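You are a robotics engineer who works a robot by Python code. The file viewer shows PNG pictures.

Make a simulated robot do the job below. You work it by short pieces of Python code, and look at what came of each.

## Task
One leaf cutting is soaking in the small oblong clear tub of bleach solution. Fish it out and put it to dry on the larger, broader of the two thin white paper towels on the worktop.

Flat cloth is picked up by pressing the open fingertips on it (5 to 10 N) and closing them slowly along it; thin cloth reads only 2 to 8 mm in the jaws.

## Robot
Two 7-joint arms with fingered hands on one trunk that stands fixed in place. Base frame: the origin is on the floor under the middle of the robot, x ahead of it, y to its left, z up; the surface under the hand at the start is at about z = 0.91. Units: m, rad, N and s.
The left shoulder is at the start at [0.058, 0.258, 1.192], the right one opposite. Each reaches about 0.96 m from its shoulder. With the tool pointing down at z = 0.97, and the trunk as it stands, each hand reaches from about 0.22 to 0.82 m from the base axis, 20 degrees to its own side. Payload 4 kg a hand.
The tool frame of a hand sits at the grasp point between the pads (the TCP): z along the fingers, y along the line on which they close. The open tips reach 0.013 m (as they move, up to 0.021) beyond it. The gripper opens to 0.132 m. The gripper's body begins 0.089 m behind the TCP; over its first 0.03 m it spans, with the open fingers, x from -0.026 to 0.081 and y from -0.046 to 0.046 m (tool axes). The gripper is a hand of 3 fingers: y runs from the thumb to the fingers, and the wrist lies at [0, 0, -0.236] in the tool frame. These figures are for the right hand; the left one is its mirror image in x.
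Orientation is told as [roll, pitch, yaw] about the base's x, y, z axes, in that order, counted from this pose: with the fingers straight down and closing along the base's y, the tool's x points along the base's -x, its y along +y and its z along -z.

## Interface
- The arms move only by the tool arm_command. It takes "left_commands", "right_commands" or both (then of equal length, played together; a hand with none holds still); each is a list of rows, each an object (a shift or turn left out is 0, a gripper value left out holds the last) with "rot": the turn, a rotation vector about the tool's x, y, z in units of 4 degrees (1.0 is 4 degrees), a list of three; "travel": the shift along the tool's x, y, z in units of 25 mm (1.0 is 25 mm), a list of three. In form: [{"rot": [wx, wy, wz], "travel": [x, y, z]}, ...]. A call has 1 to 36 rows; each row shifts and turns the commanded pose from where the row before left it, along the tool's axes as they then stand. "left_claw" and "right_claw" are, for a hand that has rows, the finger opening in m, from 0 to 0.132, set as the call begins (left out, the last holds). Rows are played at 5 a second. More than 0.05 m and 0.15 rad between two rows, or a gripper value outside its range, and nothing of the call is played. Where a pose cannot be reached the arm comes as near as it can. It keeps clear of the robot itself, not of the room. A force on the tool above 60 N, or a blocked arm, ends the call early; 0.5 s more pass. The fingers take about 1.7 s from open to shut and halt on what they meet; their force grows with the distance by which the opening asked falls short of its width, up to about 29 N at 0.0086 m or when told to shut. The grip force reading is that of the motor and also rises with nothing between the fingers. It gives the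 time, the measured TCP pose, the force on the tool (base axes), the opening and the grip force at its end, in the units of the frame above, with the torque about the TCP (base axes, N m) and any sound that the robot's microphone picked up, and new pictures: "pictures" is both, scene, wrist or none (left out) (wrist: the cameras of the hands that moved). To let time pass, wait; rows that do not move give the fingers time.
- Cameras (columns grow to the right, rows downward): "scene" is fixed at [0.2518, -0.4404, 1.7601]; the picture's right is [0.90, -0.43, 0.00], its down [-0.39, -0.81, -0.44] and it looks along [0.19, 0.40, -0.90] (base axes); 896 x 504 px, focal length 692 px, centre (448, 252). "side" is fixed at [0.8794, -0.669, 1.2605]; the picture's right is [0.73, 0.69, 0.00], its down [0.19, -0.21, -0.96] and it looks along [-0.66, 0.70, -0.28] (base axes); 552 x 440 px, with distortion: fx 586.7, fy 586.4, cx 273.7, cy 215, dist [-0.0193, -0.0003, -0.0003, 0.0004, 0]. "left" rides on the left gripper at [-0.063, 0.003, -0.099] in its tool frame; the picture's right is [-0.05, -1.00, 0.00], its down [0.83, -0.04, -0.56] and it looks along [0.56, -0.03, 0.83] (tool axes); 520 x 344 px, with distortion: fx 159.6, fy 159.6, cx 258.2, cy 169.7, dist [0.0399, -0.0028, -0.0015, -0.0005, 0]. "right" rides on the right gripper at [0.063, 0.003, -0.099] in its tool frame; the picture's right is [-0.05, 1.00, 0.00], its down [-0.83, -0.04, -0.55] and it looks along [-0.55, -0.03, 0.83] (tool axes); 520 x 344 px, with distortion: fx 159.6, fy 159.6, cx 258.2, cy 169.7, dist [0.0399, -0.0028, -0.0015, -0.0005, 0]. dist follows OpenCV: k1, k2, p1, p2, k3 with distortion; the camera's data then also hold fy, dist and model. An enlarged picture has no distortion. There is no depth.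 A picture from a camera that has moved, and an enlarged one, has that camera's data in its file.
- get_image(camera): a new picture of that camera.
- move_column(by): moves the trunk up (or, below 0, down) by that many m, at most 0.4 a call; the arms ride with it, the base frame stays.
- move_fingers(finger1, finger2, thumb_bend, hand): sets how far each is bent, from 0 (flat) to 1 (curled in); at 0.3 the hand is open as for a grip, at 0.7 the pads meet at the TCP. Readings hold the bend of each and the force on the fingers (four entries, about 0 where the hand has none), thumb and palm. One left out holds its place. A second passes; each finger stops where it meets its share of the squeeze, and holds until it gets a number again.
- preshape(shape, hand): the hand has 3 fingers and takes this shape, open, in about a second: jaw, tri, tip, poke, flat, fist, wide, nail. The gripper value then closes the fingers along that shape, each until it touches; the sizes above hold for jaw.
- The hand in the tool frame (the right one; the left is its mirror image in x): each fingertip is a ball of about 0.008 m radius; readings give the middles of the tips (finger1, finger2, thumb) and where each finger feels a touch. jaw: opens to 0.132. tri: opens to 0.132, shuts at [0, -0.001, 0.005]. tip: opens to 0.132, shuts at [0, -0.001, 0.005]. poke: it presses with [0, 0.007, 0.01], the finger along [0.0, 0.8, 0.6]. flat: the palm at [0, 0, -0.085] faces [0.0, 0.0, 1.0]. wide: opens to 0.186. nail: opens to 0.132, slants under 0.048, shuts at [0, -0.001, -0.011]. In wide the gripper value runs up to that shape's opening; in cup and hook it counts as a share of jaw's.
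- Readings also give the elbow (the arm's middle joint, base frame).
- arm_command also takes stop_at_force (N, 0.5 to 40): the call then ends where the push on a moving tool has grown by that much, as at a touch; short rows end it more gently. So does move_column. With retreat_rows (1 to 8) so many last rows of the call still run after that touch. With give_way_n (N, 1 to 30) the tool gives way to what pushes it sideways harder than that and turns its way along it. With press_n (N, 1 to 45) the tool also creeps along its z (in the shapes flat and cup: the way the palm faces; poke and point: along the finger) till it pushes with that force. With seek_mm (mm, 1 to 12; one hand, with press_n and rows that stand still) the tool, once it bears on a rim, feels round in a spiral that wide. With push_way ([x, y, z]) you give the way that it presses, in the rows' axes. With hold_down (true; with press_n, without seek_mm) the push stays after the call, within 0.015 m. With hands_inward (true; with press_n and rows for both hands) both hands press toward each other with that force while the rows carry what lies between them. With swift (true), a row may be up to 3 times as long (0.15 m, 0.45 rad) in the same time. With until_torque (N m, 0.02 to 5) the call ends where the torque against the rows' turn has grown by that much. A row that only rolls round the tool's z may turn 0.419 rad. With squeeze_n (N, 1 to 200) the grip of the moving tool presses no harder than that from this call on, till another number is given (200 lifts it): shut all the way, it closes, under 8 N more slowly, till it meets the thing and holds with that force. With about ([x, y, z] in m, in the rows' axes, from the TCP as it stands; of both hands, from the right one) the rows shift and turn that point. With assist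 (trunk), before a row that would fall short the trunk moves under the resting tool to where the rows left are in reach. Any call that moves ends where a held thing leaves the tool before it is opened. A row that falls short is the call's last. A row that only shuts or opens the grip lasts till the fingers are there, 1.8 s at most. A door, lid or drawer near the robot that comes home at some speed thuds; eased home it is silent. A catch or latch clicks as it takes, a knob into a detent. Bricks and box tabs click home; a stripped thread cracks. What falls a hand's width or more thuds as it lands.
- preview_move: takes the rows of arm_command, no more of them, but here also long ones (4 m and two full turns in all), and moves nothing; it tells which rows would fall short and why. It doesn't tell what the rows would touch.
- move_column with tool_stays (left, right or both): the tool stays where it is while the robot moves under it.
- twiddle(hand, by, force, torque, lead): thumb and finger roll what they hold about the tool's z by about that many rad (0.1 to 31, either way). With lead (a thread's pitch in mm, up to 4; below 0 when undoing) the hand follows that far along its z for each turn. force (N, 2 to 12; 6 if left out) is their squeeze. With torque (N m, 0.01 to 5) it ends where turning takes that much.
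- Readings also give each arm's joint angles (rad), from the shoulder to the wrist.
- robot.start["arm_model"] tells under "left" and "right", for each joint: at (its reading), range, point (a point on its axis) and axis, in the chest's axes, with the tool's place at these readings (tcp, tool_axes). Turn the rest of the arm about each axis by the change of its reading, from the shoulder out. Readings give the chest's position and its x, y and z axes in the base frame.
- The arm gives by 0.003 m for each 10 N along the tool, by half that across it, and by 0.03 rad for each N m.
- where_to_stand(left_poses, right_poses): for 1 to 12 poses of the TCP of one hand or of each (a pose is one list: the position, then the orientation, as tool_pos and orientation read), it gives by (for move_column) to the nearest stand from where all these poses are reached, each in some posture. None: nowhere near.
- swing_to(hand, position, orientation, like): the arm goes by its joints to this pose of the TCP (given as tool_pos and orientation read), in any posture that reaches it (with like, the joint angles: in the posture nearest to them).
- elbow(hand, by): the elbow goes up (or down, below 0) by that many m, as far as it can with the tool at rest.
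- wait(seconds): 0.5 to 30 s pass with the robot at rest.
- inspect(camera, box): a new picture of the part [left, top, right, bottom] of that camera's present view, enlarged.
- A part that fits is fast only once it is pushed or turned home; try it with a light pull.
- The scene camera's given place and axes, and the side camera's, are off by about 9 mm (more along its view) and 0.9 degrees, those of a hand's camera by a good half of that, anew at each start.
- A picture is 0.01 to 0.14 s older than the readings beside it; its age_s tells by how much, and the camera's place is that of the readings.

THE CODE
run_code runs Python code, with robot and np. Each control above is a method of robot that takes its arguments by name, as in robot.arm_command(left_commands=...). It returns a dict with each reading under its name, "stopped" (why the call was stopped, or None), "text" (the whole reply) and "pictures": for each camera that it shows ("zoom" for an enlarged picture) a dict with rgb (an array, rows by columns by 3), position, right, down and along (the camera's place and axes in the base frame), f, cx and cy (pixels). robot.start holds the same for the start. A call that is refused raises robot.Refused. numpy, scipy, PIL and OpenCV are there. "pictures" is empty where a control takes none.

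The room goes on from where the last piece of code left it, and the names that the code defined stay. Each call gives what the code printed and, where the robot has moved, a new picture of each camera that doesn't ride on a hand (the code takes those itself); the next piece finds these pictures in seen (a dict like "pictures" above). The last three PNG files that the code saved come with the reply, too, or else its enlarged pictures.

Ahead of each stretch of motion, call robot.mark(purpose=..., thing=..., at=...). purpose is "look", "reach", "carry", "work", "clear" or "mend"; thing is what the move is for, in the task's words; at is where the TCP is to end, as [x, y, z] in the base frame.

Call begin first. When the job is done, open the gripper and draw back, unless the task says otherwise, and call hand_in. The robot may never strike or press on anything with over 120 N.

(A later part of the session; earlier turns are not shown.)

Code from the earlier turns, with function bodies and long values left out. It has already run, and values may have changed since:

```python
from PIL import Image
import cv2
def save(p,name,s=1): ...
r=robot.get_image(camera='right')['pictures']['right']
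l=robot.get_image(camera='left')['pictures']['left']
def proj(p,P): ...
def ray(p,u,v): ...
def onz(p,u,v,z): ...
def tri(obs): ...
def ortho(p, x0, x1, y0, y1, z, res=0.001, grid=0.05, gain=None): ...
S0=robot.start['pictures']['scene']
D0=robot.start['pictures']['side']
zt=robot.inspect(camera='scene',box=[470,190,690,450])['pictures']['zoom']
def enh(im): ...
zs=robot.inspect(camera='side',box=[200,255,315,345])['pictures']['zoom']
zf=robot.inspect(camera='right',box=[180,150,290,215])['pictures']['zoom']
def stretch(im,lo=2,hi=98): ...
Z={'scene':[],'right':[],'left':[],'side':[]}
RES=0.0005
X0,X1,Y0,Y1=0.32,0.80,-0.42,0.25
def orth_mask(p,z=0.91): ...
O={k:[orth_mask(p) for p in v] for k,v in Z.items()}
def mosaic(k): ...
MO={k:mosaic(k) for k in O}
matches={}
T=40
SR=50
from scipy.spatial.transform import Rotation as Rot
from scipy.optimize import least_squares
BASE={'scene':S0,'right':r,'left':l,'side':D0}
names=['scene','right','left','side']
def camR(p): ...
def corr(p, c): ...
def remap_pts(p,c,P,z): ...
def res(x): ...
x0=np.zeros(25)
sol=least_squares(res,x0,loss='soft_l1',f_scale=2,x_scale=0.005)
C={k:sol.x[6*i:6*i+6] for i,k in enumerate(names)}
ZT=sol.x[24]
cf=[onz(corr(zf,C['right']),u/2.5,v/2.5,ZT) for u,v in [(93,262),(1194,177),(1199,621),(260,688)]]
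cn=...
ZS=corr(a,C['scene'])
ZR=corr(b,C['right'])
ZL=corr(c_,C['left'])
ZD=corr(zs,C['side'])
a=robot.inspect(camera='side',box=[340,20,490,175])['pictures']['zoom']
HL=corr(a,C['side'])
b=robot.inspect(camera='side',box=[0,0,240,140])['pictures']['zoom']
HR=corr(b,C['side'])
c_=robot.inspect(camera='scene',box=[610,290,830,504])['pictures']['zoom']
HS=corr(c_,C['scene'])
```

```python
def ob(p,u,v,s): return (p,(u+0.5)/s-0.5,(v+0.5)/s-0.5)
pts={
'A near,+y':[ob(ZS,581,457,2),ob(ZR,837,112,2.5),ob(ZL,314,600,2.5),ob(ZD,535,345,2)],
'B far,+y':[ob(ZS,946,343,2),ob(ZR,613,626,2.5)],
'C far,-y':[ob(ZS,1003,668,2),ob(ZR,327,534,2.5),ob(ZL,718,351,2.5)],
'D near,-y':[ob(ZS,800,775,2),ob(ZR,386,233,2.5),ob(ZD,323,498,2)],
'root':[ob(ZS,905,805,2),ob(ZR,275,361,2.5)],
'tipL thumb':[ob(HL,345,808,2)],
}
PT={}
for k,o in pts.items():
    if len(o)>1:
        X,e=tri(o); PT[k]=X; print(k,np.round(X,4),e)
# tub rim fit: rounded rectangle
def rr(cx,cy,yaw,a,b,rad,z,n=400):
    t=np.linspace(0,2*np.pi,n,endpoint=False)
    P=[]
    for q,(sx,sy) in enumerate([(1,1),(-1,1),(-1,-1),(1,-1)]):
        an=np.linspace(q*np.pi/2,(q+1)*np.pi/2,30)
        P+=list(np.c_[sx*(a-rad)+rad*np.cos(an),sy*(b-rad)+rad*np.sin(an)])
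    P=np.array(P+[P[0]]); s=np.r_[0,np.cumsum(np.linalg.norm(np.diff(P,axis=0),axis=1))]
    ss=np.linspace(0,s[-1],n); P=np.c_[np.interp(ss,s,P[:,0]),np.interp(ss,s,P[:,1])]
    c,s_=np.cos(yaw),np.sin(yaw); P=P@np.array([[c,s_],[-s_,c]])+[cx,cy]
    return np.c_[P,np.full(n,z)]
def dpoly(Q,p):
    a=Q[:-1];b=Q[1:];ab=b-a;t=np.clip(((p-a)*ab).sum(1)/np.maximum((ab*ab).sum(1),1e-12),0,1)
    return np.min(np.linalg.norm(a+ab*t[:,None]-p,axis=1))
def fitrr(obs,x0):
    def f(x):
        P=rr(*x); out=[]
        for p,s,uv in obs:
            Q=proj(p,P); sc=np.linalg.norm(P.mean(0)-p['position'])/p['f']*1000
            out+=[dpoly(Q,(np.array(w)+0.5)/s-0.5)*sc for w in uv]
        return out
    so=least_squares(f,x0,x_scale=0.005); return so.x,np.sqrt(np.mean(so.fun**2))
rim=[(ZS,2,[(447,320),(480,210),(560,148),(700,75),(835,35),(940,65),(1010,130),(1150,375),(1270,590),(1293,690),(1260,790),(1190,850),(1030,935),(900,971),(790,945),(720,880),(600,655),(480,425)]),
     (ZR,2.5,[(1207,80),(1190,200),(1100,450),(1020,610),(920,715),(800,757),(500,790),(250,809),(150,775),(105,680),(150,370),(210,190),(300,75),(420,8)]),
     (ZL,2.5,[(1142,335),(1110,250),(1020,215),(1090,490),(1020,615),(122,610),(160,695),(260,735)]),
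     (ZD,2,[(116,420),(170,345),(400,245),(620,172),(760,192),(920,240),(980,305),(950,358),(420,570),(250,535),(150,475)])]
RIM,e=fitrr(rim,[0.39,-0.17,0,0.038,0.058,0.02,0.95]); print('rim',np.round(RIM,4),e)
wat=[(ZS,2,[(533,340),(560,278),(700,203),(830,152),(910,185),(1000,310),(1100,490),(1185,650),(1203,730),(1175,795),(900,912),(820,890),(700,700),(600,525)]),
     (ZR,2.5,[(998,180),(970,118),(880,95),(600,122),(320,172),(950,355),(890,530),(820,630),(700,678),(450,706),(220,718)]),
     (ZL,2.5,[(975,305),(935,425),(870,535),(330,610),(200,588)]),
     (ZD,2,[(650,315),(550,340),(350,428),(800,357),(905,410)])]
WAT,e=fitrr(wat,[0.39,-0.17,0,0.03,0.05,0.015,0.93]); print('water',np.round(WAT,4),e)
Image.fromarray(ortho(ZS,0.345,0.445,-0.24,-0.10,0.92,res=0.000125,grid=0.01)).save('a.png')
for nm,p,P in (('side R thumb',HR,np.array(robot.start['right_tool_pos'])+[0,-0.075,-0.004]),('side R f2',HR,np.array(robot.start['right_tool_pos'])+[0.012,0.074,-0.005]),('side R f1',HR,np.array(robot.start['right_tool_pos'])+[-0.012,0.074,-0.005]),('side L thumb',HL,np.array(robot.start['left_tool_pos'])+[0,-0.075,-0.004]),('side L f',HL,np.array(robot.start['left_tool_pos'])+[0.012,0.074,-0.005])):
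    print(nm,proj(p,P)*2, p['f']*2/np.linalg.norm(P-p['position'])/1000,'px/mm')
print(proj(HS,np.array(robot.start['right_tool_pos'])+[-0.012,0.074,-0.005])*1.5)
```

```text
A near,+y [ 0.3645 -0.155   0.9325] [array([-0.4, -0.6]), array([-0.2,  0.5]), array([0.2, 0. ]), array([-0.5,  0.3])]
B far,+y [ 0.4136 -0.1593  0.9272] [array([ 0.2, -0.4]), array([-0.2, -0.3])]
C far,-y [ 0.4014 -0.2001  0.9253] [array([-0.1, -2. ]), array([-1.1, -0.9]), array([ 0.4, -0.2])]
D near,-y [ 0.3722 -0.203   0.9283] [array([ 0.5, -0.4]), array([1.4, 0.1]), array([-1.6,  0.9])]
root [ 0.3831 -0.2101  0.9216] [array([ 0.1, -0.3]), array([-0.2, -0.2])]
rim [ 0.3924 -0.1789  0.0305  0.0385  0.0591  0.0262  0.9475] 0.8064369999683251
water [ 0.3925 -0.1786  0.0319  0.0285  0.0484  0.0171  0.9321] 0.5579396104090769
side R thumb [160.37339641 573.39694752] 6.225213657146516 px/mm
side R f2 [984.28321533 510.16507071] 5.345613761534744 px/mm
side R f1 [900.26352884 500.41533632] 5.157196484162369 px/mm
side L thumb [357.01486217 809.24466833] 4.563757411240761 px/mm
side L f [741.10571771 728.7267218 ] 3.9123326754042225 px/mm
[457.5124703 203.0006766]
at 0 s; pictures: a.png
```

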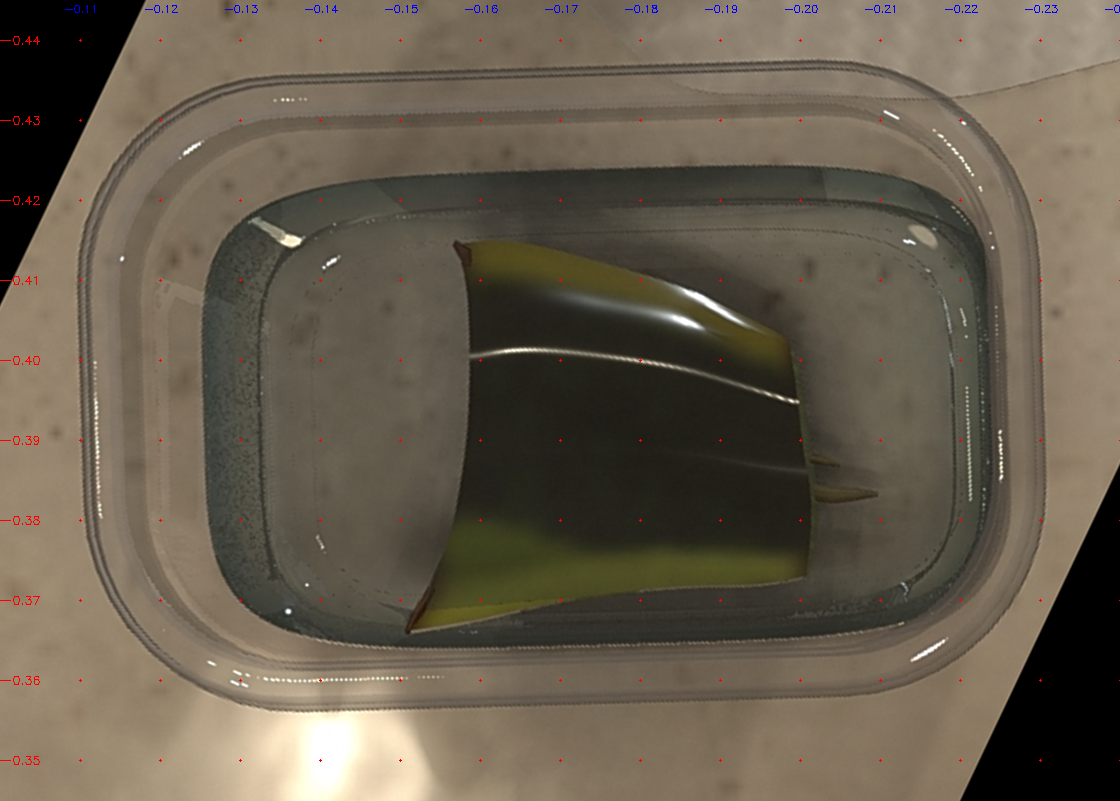

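```python
R0=np.diag([-1.,1,-1])
def Rof(o): return Rot.from_euler('xyz',o).as_matrix()@R0
ST=robot.start
def rows_from(p,R,poses):
    rows=[]
    for q,Q in poses:
        rows.append({'travel':list(map(float,R.T@(q-p)/0.025)),'rot':list(map(float,Rot.from_matrix(R.T@Q).as_rotvec()/np.radians(4)))})
        p,R=q,Q
    return rows
def bez(P,n,ease=True):
    P=np.array(P,float); t=np.linspace(0,1,400)
    from math import comb
    k=len(P)-1; B=sum(comb(k,i)*(t**i*(1-t)**(k-i))[:,None]*P[i] for i in range(k+1))
    s=np.r_[0,np.cumsum(np.linalg.norm(np.diff(B,axis=0),axis=1))]; s/=s[-1]
    u=np.arange(1,n+1)/n
    if ease: u=0.5-0.5*np.cos(np.pi*u)
    return np.stack([np.interp(u,s,B[:,j]) for j in range(3)],1),u
def path_rows(st,ctrl,ori,n,ease=True):
    p=np.array(st['right_tool_pos']);R=Rof(st['right_orientation']);Q=Rof(ori)
    pts,u=bez([p]+list(ctrl),n,ease); w=Rot.from_matrix(R.T@Q).as_rotvec()
    return rows_from(p,R,[(q,R@Rot.from_rotvec(w*ui).as_matrix()) for q,ui in zip(pts,u)])
HOV=np.array([0.390,-0.179,1.0]); ORI=[0,0,0.02]
rows=path_rows(ST,[[0.43,-0.26,1.18],[0.390,-0.179,1.10],HOV],ORI,15)
print(max(np.linalg.norm(x['travel']) for x in rows)*0.025)
pv=robot.preview_move(right_commands=rows+[{'travel':[0,0,2.7]}]); print(pv['text'])
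```

```text
0.03738032338170313
every row is in reach
right fingertips at the last pose, as now bent (base frame): [[0.376, -0.103, 0.929], [0.4, -0.103, 0.929], [0.391, -0.252, 0.93]]
at 0 s; pictures: scene, side
```

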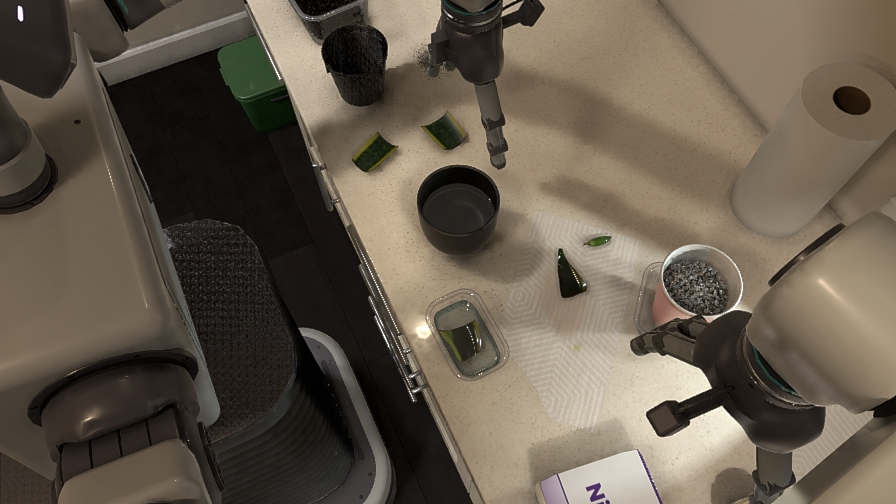

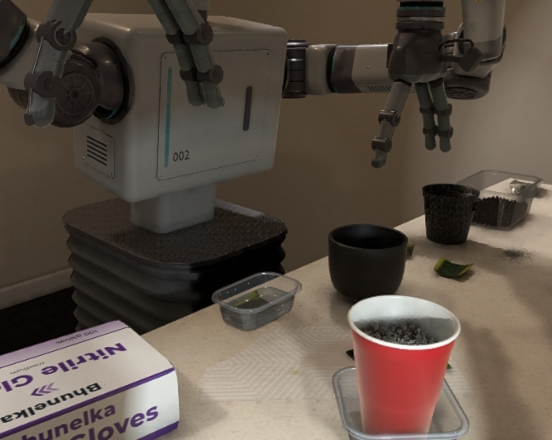

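```python
robot.mark(purpose='reach',thing='leaf cutting in the tub of bleach solution',at=[0.390,-0.179,0.936])
ST=robot.arm_command(right_commands=rows,right_claw=0.051,pictures='wrist'); print(ST['text'])
r2=robot.get_image(camera='right')['pictures']['right']; save(r2,'a.png',2)
zr2=robot.inspect(camera='right',box=[160,60,360,195])['pictures']['zoom']; save(zr2,'b.png',2.5)
zs2=robot.inspect(camera='side',box=[190,170,330,340])['pictures']['zoom']; save(zs2,'c.png',2.5)
```

```text
t: 4.0
left_tool_pos: [0.4892, 0.0137, 1.1163]
left_orientation: [0.004, 0.002, -0.001]
left_force: [0.4, -0.3, -0.4]
left_wrist_torque: [0.0, -0.02, 0.0]
left_finger_gap: 0.1318
left_finger_force: 0.0
left_shape: jaw
left_bend: [0.3, 0.3, 0.3]
left_finger forces: [0.0, 0.0, 0.0, 0.0, 0.0, 0.0]
left_fingertips: [[-0.0121, 0.0751, 0.0057], [0.0123, 0.074, 0.0052], [0.0006, -0.0744, 0.0037]]
left_joint angles: [1.726, 0.342, -1.168, 1.527, -1.581, 1.977, -0.386]
left_elbow: [0.385, 0.3438, 1.207]
right_tool_pos: [0.3895, -0.1772, 1.0025]
right_orientation: [0.002, 0.0, 0.015]
right_force: [0.5, 0.5, 0.0]
right_wrist_torque: [0.05, -0.03, 0.01]
right_finger_gap: 0.0512
right_finger_force: 0.0
right_shape: jaw
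right_bend: [0.55, 0.55, 0.54]
right_finger forces: [0.0, 0.1, 0.0, 0.0, 0.0, 0.1]
right_fingertips: [[0.0126, 0.0337, 0.005], [-0.012, 0.0327, 0.0051], [-0.0003, -0.0345, 0.0046]]
right_joint angles: [-0.424, 2.4, 0.593, 2.182, -1.059, 1.087, 2.513]
right_elbow: [0.2215, -0.4739, 1.396]
right joints allow a turn about the tool's z of: [0.524, -5.585]
trunk travel left (down, up): [-0.225, 0.237]
chest position: [0.0239, -0.0009, 1.196]
chest axes: [[0.989, 0.0001, -0.1478], [0.0, 1.0, 0.0008], [0.1478, -0.0007, 0.989]]
at 4 s; pictures: scene, side, a.png, b.png, c.png
```

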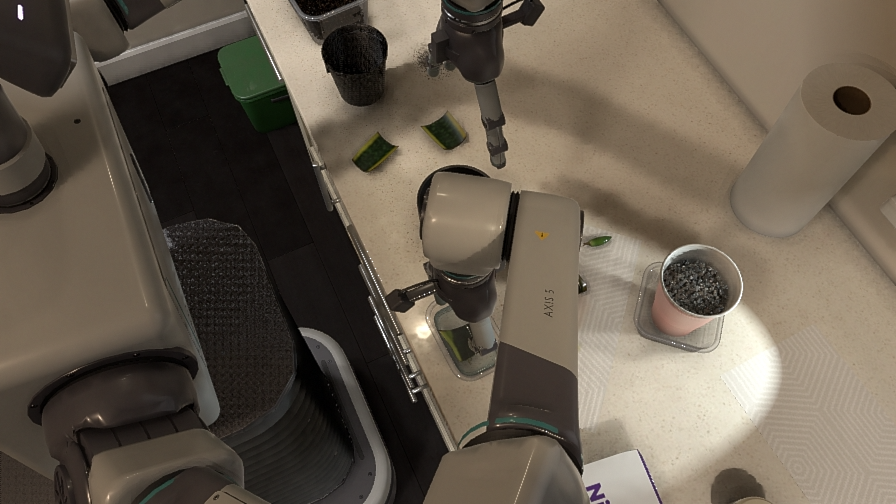

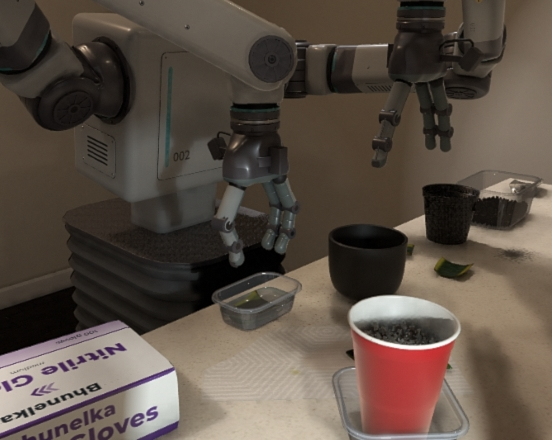

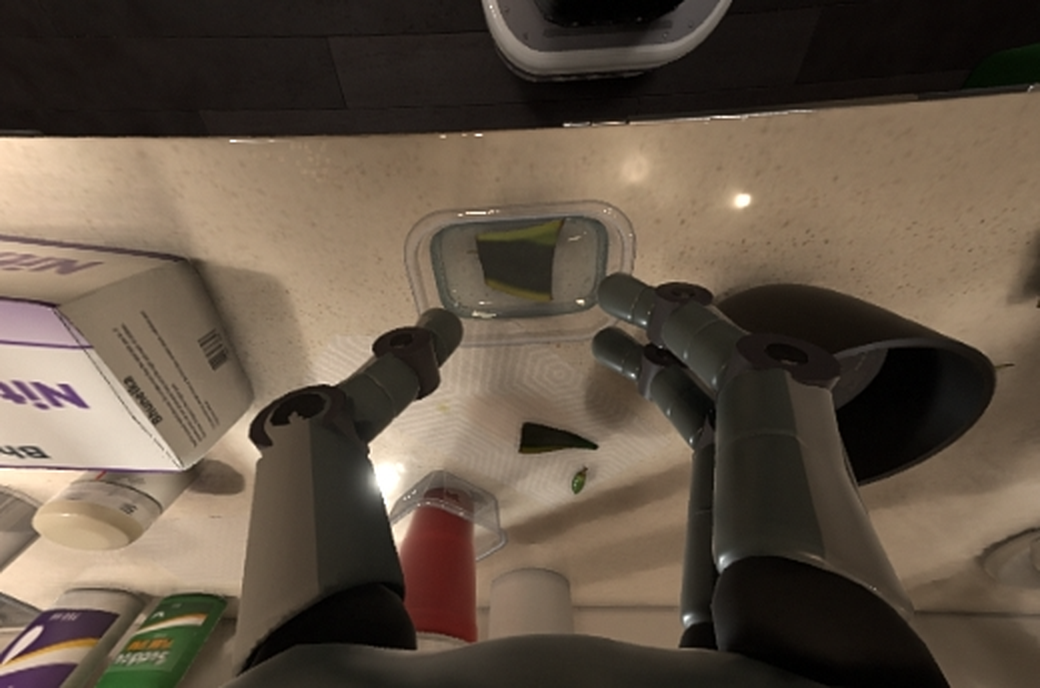

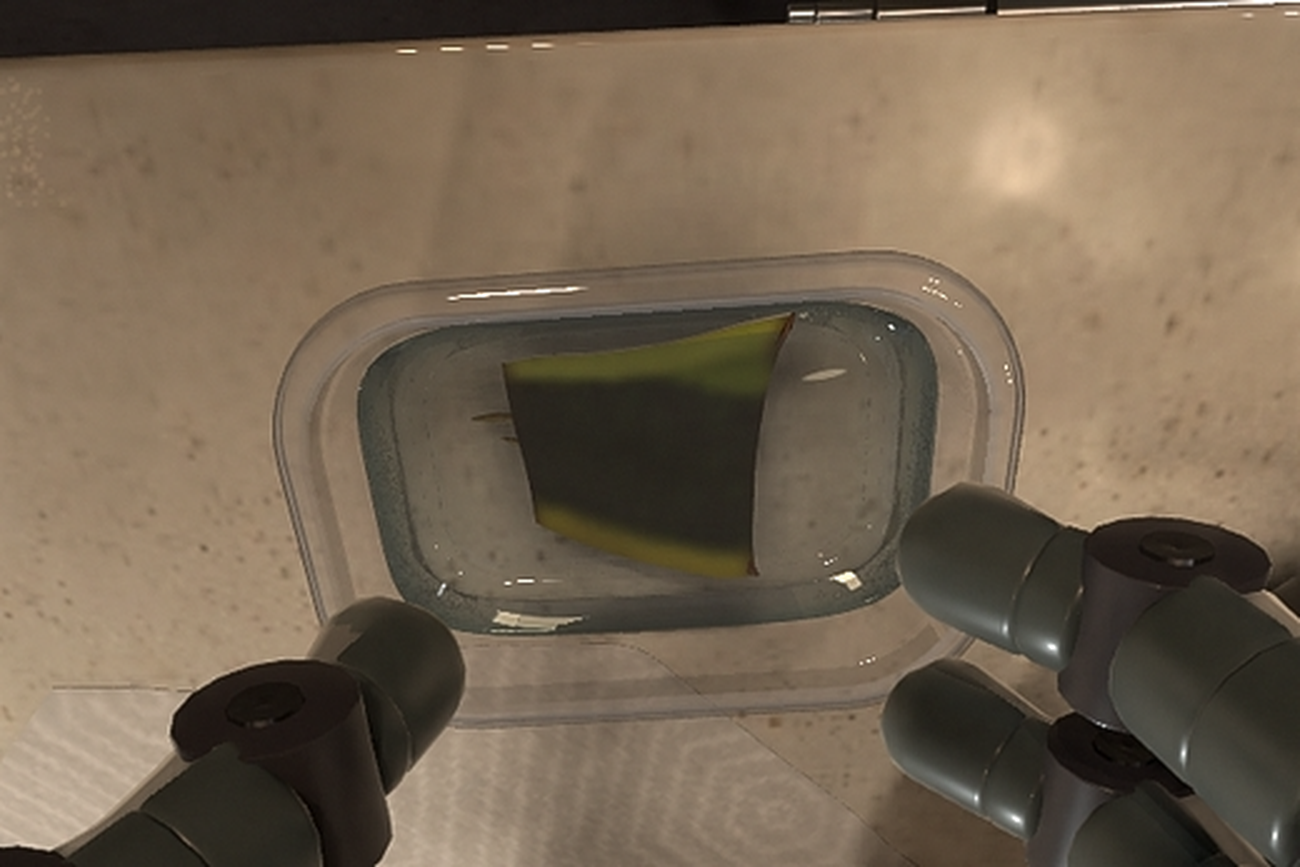

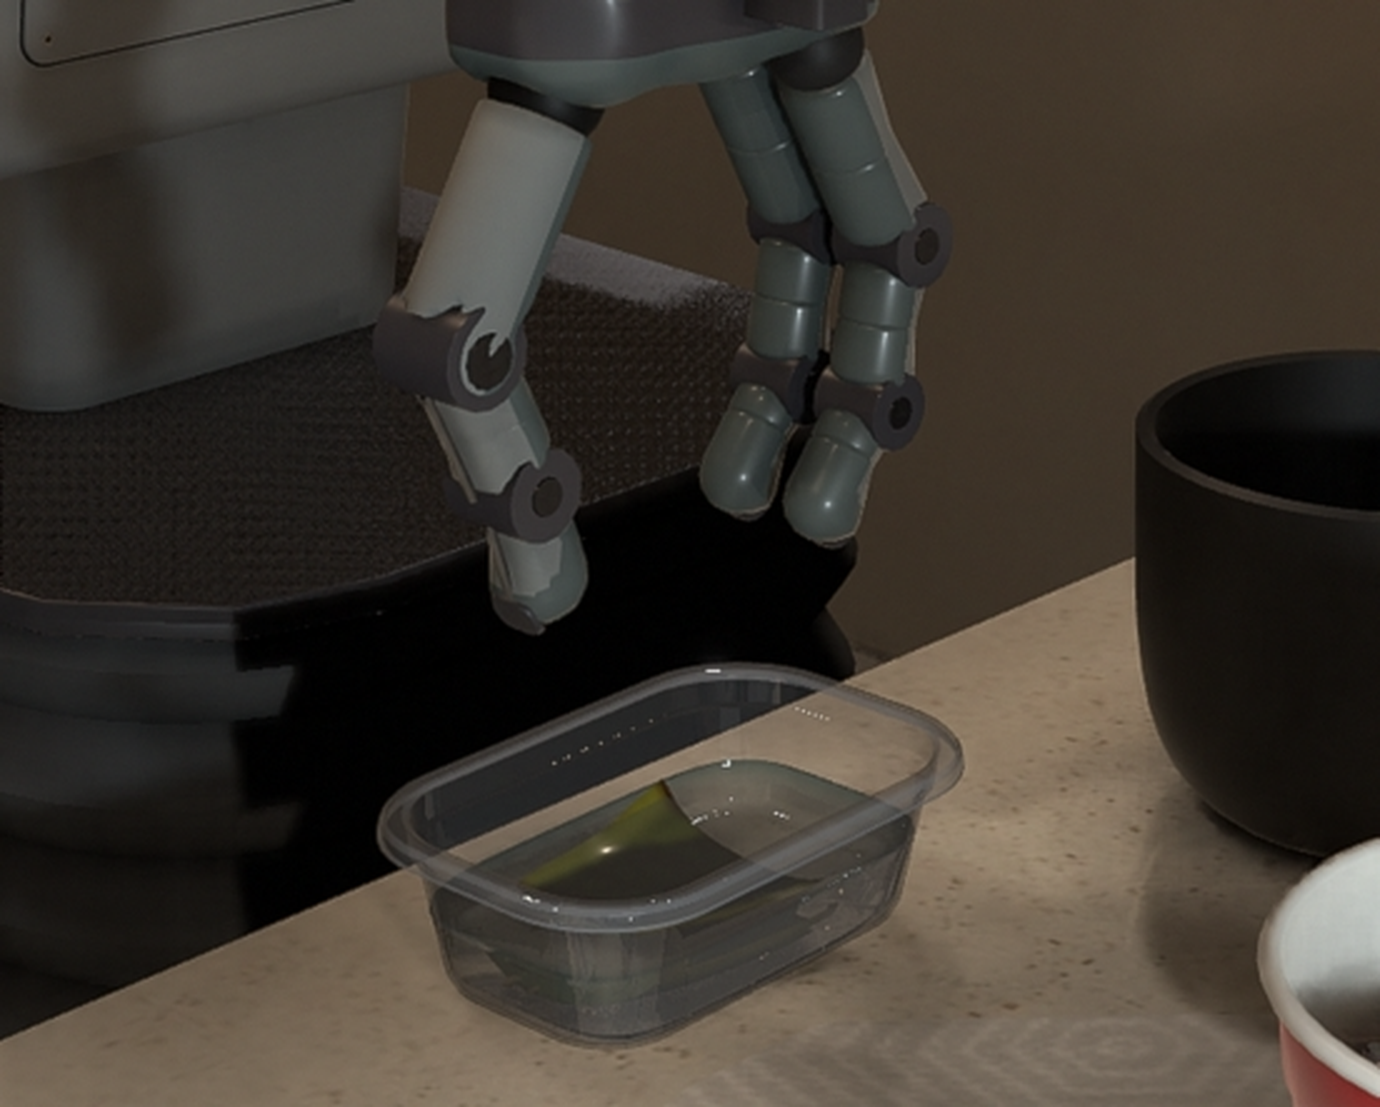

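```python
ST1=ST
Z['r2']=[robot.inspect(camera='right',box=box)['pictures']['zoom'] for box in ([100,65,230,150],[200,160,310,235],[290,60,420,145],[390,55,520,140])]
O['r2']=[orth_mask(p) for p in Z['r2']]; MO['r2']=mosaic('r2')
def match(ka,kb):
    A,MA=MO[ka];B,MB=MO[kb]; out=[]
    for i in range(T+SR,A.shape[0]-T-SR+1,20):
        for j in range(T+SR,A.shape[1]-T-SR,20):
            if not MA[i-T:i+T,j-T:j+T].all() or not MB[i-T:i+T,j-T:j+T].all(): continue
            t=A[i-T:i+T,j-T:j+T]
            if (np.abs(t)>0.058).mean()>0.02: continue
            c=cv2.matchTemplate(B[i-T-SR:i+T+SR,j-T-SR:j+T+SR],t,cv2.TM_CCOEFF_NORMED)
            _,mx,_,(u,v)=cv2.minMaxLoc(c)
            c2=c.copy(); cv2.circle(c2,(u,v),6,-1,-1)
            if mx>0.5 and mx-c2.max()>0.15: out.append((X1-i*RES,Y1-j*RES,-(v-SR)*RES,-(u-SR)*RES,mx))
    return np.array(out)
matches['r2']=match('scene','r2'); print(len(matches['r2']))
def tips(st,h='right'):
    R=Rof(st[h+'_orientation']); return np.array(st[h+'_tool_pos'])+np.array(st[h+'_fingertips'])@R.T
TP=tips(ST1); print(TP)
# ball centres seen in the pictures
tipobs=[('side',zs2,2.5,TP[2],(541,583)),('side',zs2,2.5,TP[1],(822,506)),('side',zs2,2.5,TP[0],(738,479)),
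        ('right',zr2,2.5,TP[0],(962,548)),('right',zr2,2.5,TP[1],(939,716)),('right',zr2,2.5,TP[2],(394,669)),
        ('side',Z['side'][0] and b,2,tips(robot.start)[1],(982,514)),('side',b,2,tips(robot.start)[0],(903,503)),('side',b,2,tips(robot.start)[2],(197,585))]
for k,p,s,P,uv in tipobs: print(k,np.round((proj(p,P)+.5)*s-uv),np.round((proj(corr(p,C[k]),P)+.5)*s-uv),round(p['f']*s/np.linalg.norm(P-p['position'])/1000,1))
def res2(x):
    out=[res(x)]; z=x[24]
    m=matches['r2']; Pa=np.c_[m[:,0],m[:,1],np.full(len(m),0.91)]; Pb=Pa+np.c_[m[:,2],m[:,3],np.zeros(len(m))]
    q=dict(r2); q['position']=r2['position']+x[25:28]
    out.append(((remap_pts(S0,x[:6],Pa,z)-remap_pts(r2,x[6:12],Pb,z)-x[25:28])[:,:2]).ravel()/0.0005); out.append(x[25:28]/0.0005)
    for k,p,s,P,uv in tipobs[:6]:
        i=names.index(k); sc=p['f']*s/np.linalg.norm(P-p['position'])
        out.append(((proj(corr(p,x[6*i:6*i+6]),P)+.5)*s-uv)/sc/0.0006)
    return np.concatenate(out)
sol2=least_squares(res2,np.r_[sol.x,0,0,0],loss='soft_l1',f_scale=2,x_scale=0.005)
C2={k:sol2.x[6*i:6*i+6] for i,k in enumerate(names)}; ZT2=sol2.x[24]
for k in names: print(k,np.round(np.degrees(C2[k][:3]),2),np.round(C2[k][3:]*1000,1))
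print(ZT2,sol2.x[25:],np.median(np.abs(sol2.fun)),np.round(sol2.fun[-12:]*0.6,1))
```

```text
164
[[ 0.37639579 -0.14368285  0.99756741]
 [ 0.40100802 -0.14431355  0.99746541]
 [ 0.39031731 -0.21168235  0.99783101]]
side [10. 50.] [2. 9.] 5.3
side [14. 51.] [ 8. 10.] 5.0
side [10. 48.] [4. 5.] 4.9
right [-25.   7.] [-27.  49.] 8.8
right [-33.  24.] [-34.  57.] 8.0
right [-59.  17.] [-47.  52.] 8.3
side [12. 34.] [ 3. -0.] 5.3
side [ 8. 38.] [-2.  3.] 5.1
side [-11.  22.] [-38. -11.] 6.1
scene [ 0.02 -0.7  -0.01] [  3.6  -6.9 -10.3]
right [ 0.35 -0.   -0.18] [-5.2  2.7 -5.1]
left [-0.13  0.33  0.4 ] [-0.2 -6.1 -5.5]
side [-0.85 -0.09 -0.24] [ 3.3 -2.1 -7.6]
0.911566928948676 [ 0.0001421  -0.00038084  0.        ] 0.2764899947511057 [-0.1 -0.   0.2  0.6 -0.2 -0.1  0.8 -0.3 -0.3  1.  -0.4  0.1]
at 4 s; pictures: 052_zoom.png, 053_zoom.png, 054_zoom.png
```

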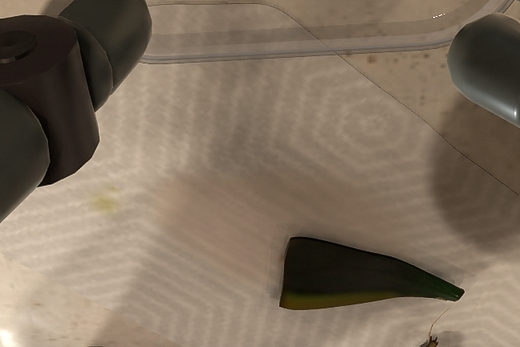

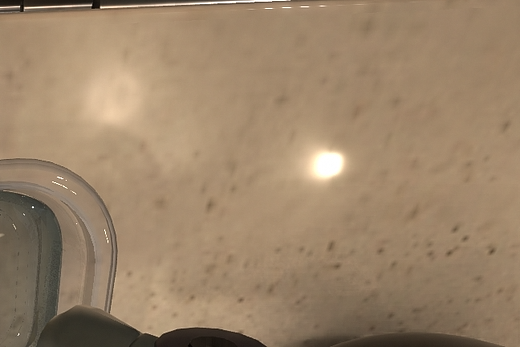

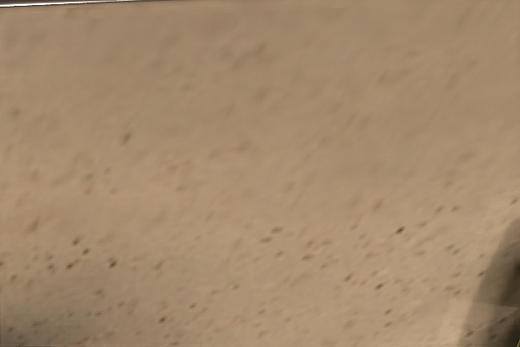

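```python
def recor(p,k): 
    # undo C, apply C2
    R=camR(p)@Rot.from_rotvec(C[k][:3]).as_matrix().T; q=dict(p)
    q['position']=p['position']-R@C[k][3:]; q['right'],q['down'],q['along']=R.T
    return corr(q,C2[k])
ZS2,ZR2,ZL2,ZD2=recor(ZS,'scene'),recor(ZR,'right'),recor(ZL,'left'),recor(ZD,'side')
H2=corr(zr2,C2['right']); D2=corr(zs2,C2['side'])
pts={
'A near,+y':[ob(ZS2,581,457,2),ob(ZR2,837,112,2.5),ob(ZL2,314,600,2.5),ob(ZD2,535,345,2),ob(H2,794,313,2.5)],
'B far,+y':[ob(ZS2,946,343,2),ob(ZR2,613,626,2.5),ob(H2,757,575,2.5)],
'C far,-y':[ob(ZS2,1003,668,2),ob(ZR2,327,534,2.5),ob(ZL2,718,351,2.5),ob(H2,538,523,2.5)],
'D near,-y':[ob(ZS2,800,775,2),ob(ZR2,386,233,2.5),ob(ZD2,323,498,2),ob(H2,503,365,2.5)],
'root':[ob(ZS2,905,805,2),ob(ZR2,275,361,2.5),ob(H2,471,418,2.5)]}
for k,o in pts.items():
    X,e=tri(o); PT[k]=X; print(k,np.round(X,4),np.abs(e).max())
mp={id(ZS):ZS2,id(ZR):ZR2,id(ZL):ZL2,id(ZD):ZD2}
rim2=[(mp[id(p)],s,uv) for p,s,uv in rim]+[(H2,2.5,[(273,430),(300,340),(400,282),(640,265),(880,251),(970,285),(1025,400),(1015,490),(315,610),(600,722),(850,708)])]
RIM,e=fitrr(rim2,RIM); print('rim',np.round(RIM,4),e)
wat2=[(mp[id(p)],s,uv) for p,s,uv in wat]+[(H2,2.5,[(358,410),(385,350),(460,323),(640,311),(820,301),(910,322),(938,390),(930,490),(385,560),(500,634),(700,628),(850,610)])]
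WAT,e=fitrr(wat2,WAT); print('water',np.round(WAT,4),e)
def onx(p,u,v,s,x):
    d=ray(p,(u+.5)/s-.5,(v+.5)/s-.5); return p['position']+d*(x-p['position'][0])/d[0]
p0=np.array(ST1['right_tool_pos']);Rt=Rof(ST1['right_orientation'])
for nm,uv,x in (('thumb DIP',(548,495),TP[2][0]+0.012),('thumb PIP',(487,362),TP[2][0]+0.013),('f2 DIP',(901,412),TP[1][0]+0.0105),('f2 PIP',(929,245),TP[1][0]+0.0115)):
    print('side',nm,np.round(Rt.T@(onx(D2,*uv,2.5,x)-p0),4))
for nm,uv,x in (('thumb DIP',(266,703),TP[2][0]-0.012),('f1 DIP',(1177,547),TP[0][0]-0.0105),('f2 DIP',(1125,745),TP[1][0]-0.0105)):
    print('hand',nm,np.round(Rt.T@(onx(H2,*uv,2.5,x)-p0),4))
Image.fromarray(ortho(H2,0.345,0.445,-0.25,-0.11,0.947,res=0.000125,grid=0.01)).save('a.png')
Image.fromarray(ortho(H2,0.345,0.445,-0.25,-0.11,0.917,res=0.000125,grid=0.01)).save('b.png')
zs3=robot.inspect(camera='side',box=[205,190,305,275])['pictures']['zoom']; save(zs3,'c.png',2.5)
```

```text
A near,+y [ 0.3664 -0.1557  0.9309] 0.9
B far,+y [ 0.4164 -0.1594  0.9239] 1.3
C far,-y [ 0.4041 -0.2014  0.9236] 2.9
D near,-y [ 0.3741 -0.2042  0.9262] 1.6
root [ 0.3852 -0.2116  0.9192] 0.8
rim [ 0.3948 -0.18    0.0307  0.0393  0.0599  0.0267  0.9462] 0.833563426913931
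water [ 0.3948 -0.1797  0.0311  0.0291  0.0496  0.0178  0.9301] 0.6058411306868545
side thumb DIP [-0.0122 -0.0434 -0.0185]
side thumb PIP [-0.0129 -0.0587 -0.0482]
side f2 DIP [-0.0227  0.044  -0.015 ]
side f2 PIP [-0.0238  0.0506 -0.0484]
hand thumb DIP [ 0.0118 -0.039  -0.0207]
hand f1 DIP [ 0.0229  0.0443 -0.019 ]
hand f2 DIP [-0.0017  0.0464 -0.0147]
at 4 s; pictures: a.png, b.png, c.png
```

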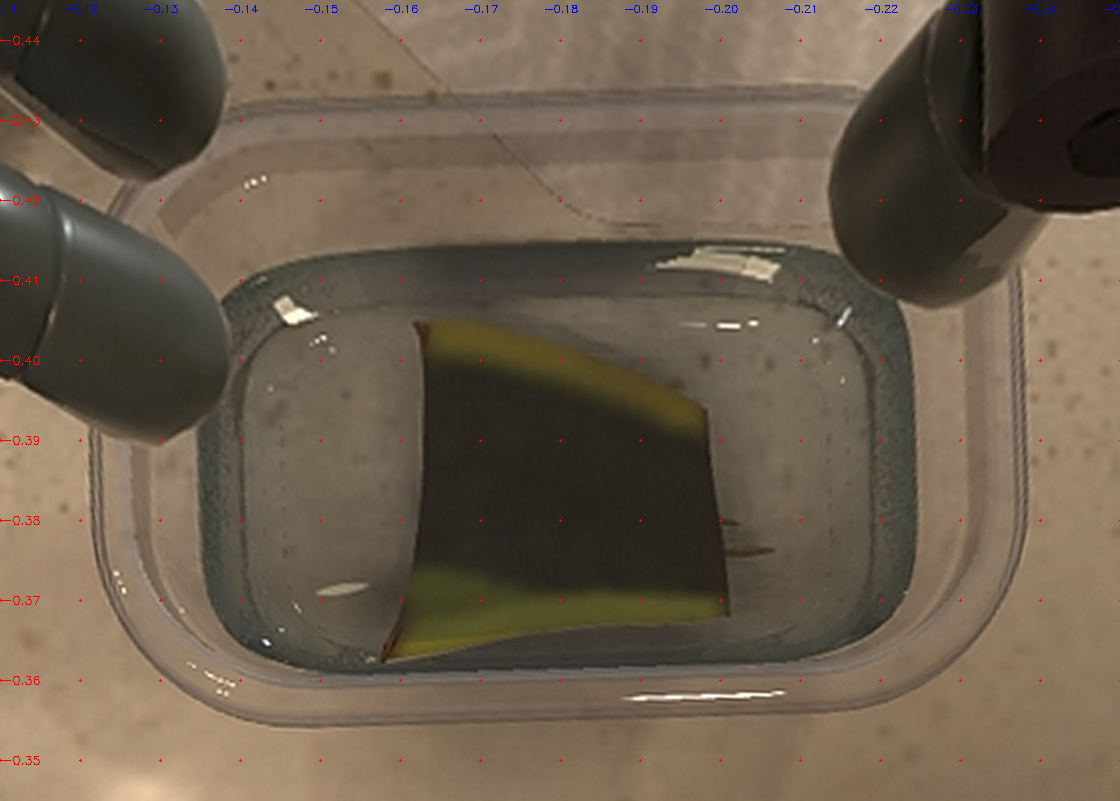

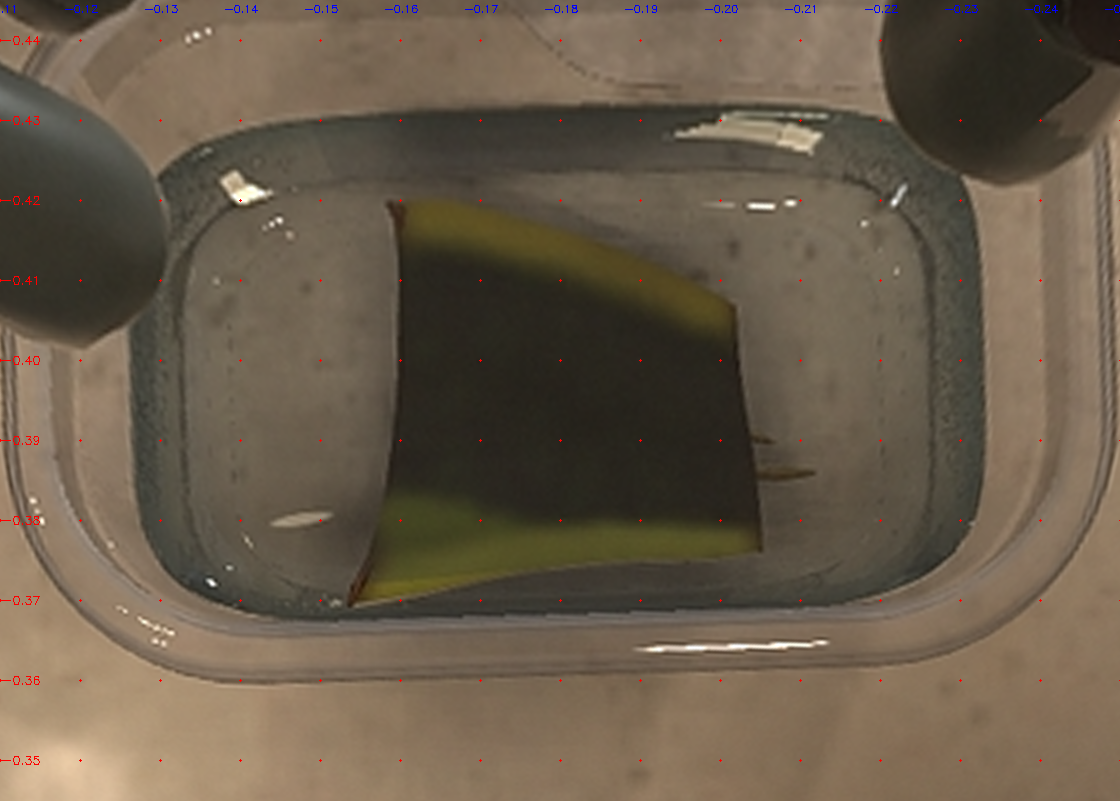

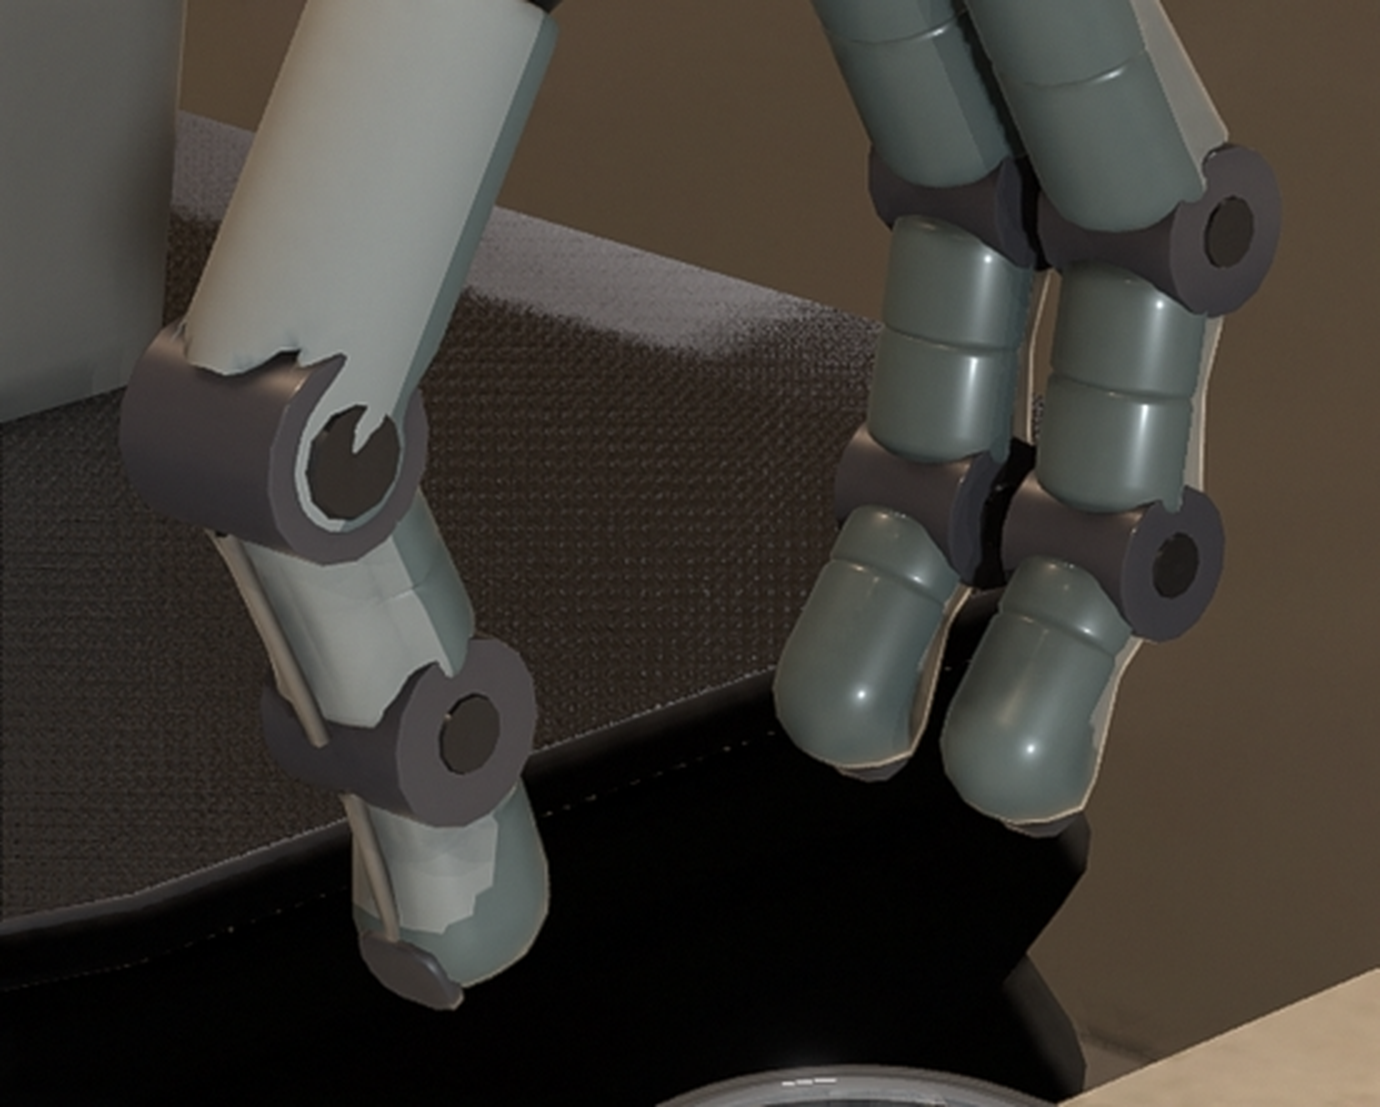

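```python
tgt=np.array([0.3925,-0.1805,0.935])
rows=path_rows(ST,[[0.3925,-0.1805,0.99],[0.3925,-0.1805,0.97],tgt],[0,0,0.015],12,ease=False)
ST=robot.arm_command(right_commands=rows,stop_at_force=3.0)
def show(st): print(st['stopped'],{k[6:]:st[k] for k in st if k.startswith('right_') and k[6:] in('tool_pos','orientation','force','wrist_torque','finger_gap','finger_force','finger forces','fingertips')}, [x for x in st['text'].split('\n') if 'sound' in x or 'touch' in x or 'hear' in x])
show(ST); print(tips(ST))
zr3=robot.inspect(camera='right',box=[170,100,350,220])['pictures']['zoom']; save(zr3,'a.png',2.5)
zs3=robot.inspect(camera='side',box=[205,250,310,335])['pictures']['zoom']; save(zs3,'b.png',2.5)
```

```text
stopped in row 12 (right hand): the force on the tool changed by as much as was asked; the commanded pose now lies on the row's line, as far along as the tool got {'tool_pos': [0.3916, -0.1801, 0.9367], 'orientation': [0.002, 0.0, 0.015], 'force': [0.0, 0.6, 0.6], 'wrist_torque': [-0.04, 0.0, -0.03], 'finger_gap': 0.0499, 'finger_force': 0.1, 'finger forces': [0.7, 0.1, 0.1, 0.0, 1.5, 0.0], 'fingertips': [[0.0126, 0.0337, 0.005], [-0.012, 0.0327, 0.0051], [-0.0003, -0.0345, 0.0046]]} ['right_touch: [[0.0133, 0.0546, -0.0111], -, [0.0002, -0.0488, -0.0107]]']
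[[ 0.37849579 -0.14658285  0.93176741]
 [ 0.40310802 -0.14721355  0.93166541]
 [ 0.39241731 -0.21458235  0.93203101]]
at 8 s; pictures: scene, side, a.png, b.png
```

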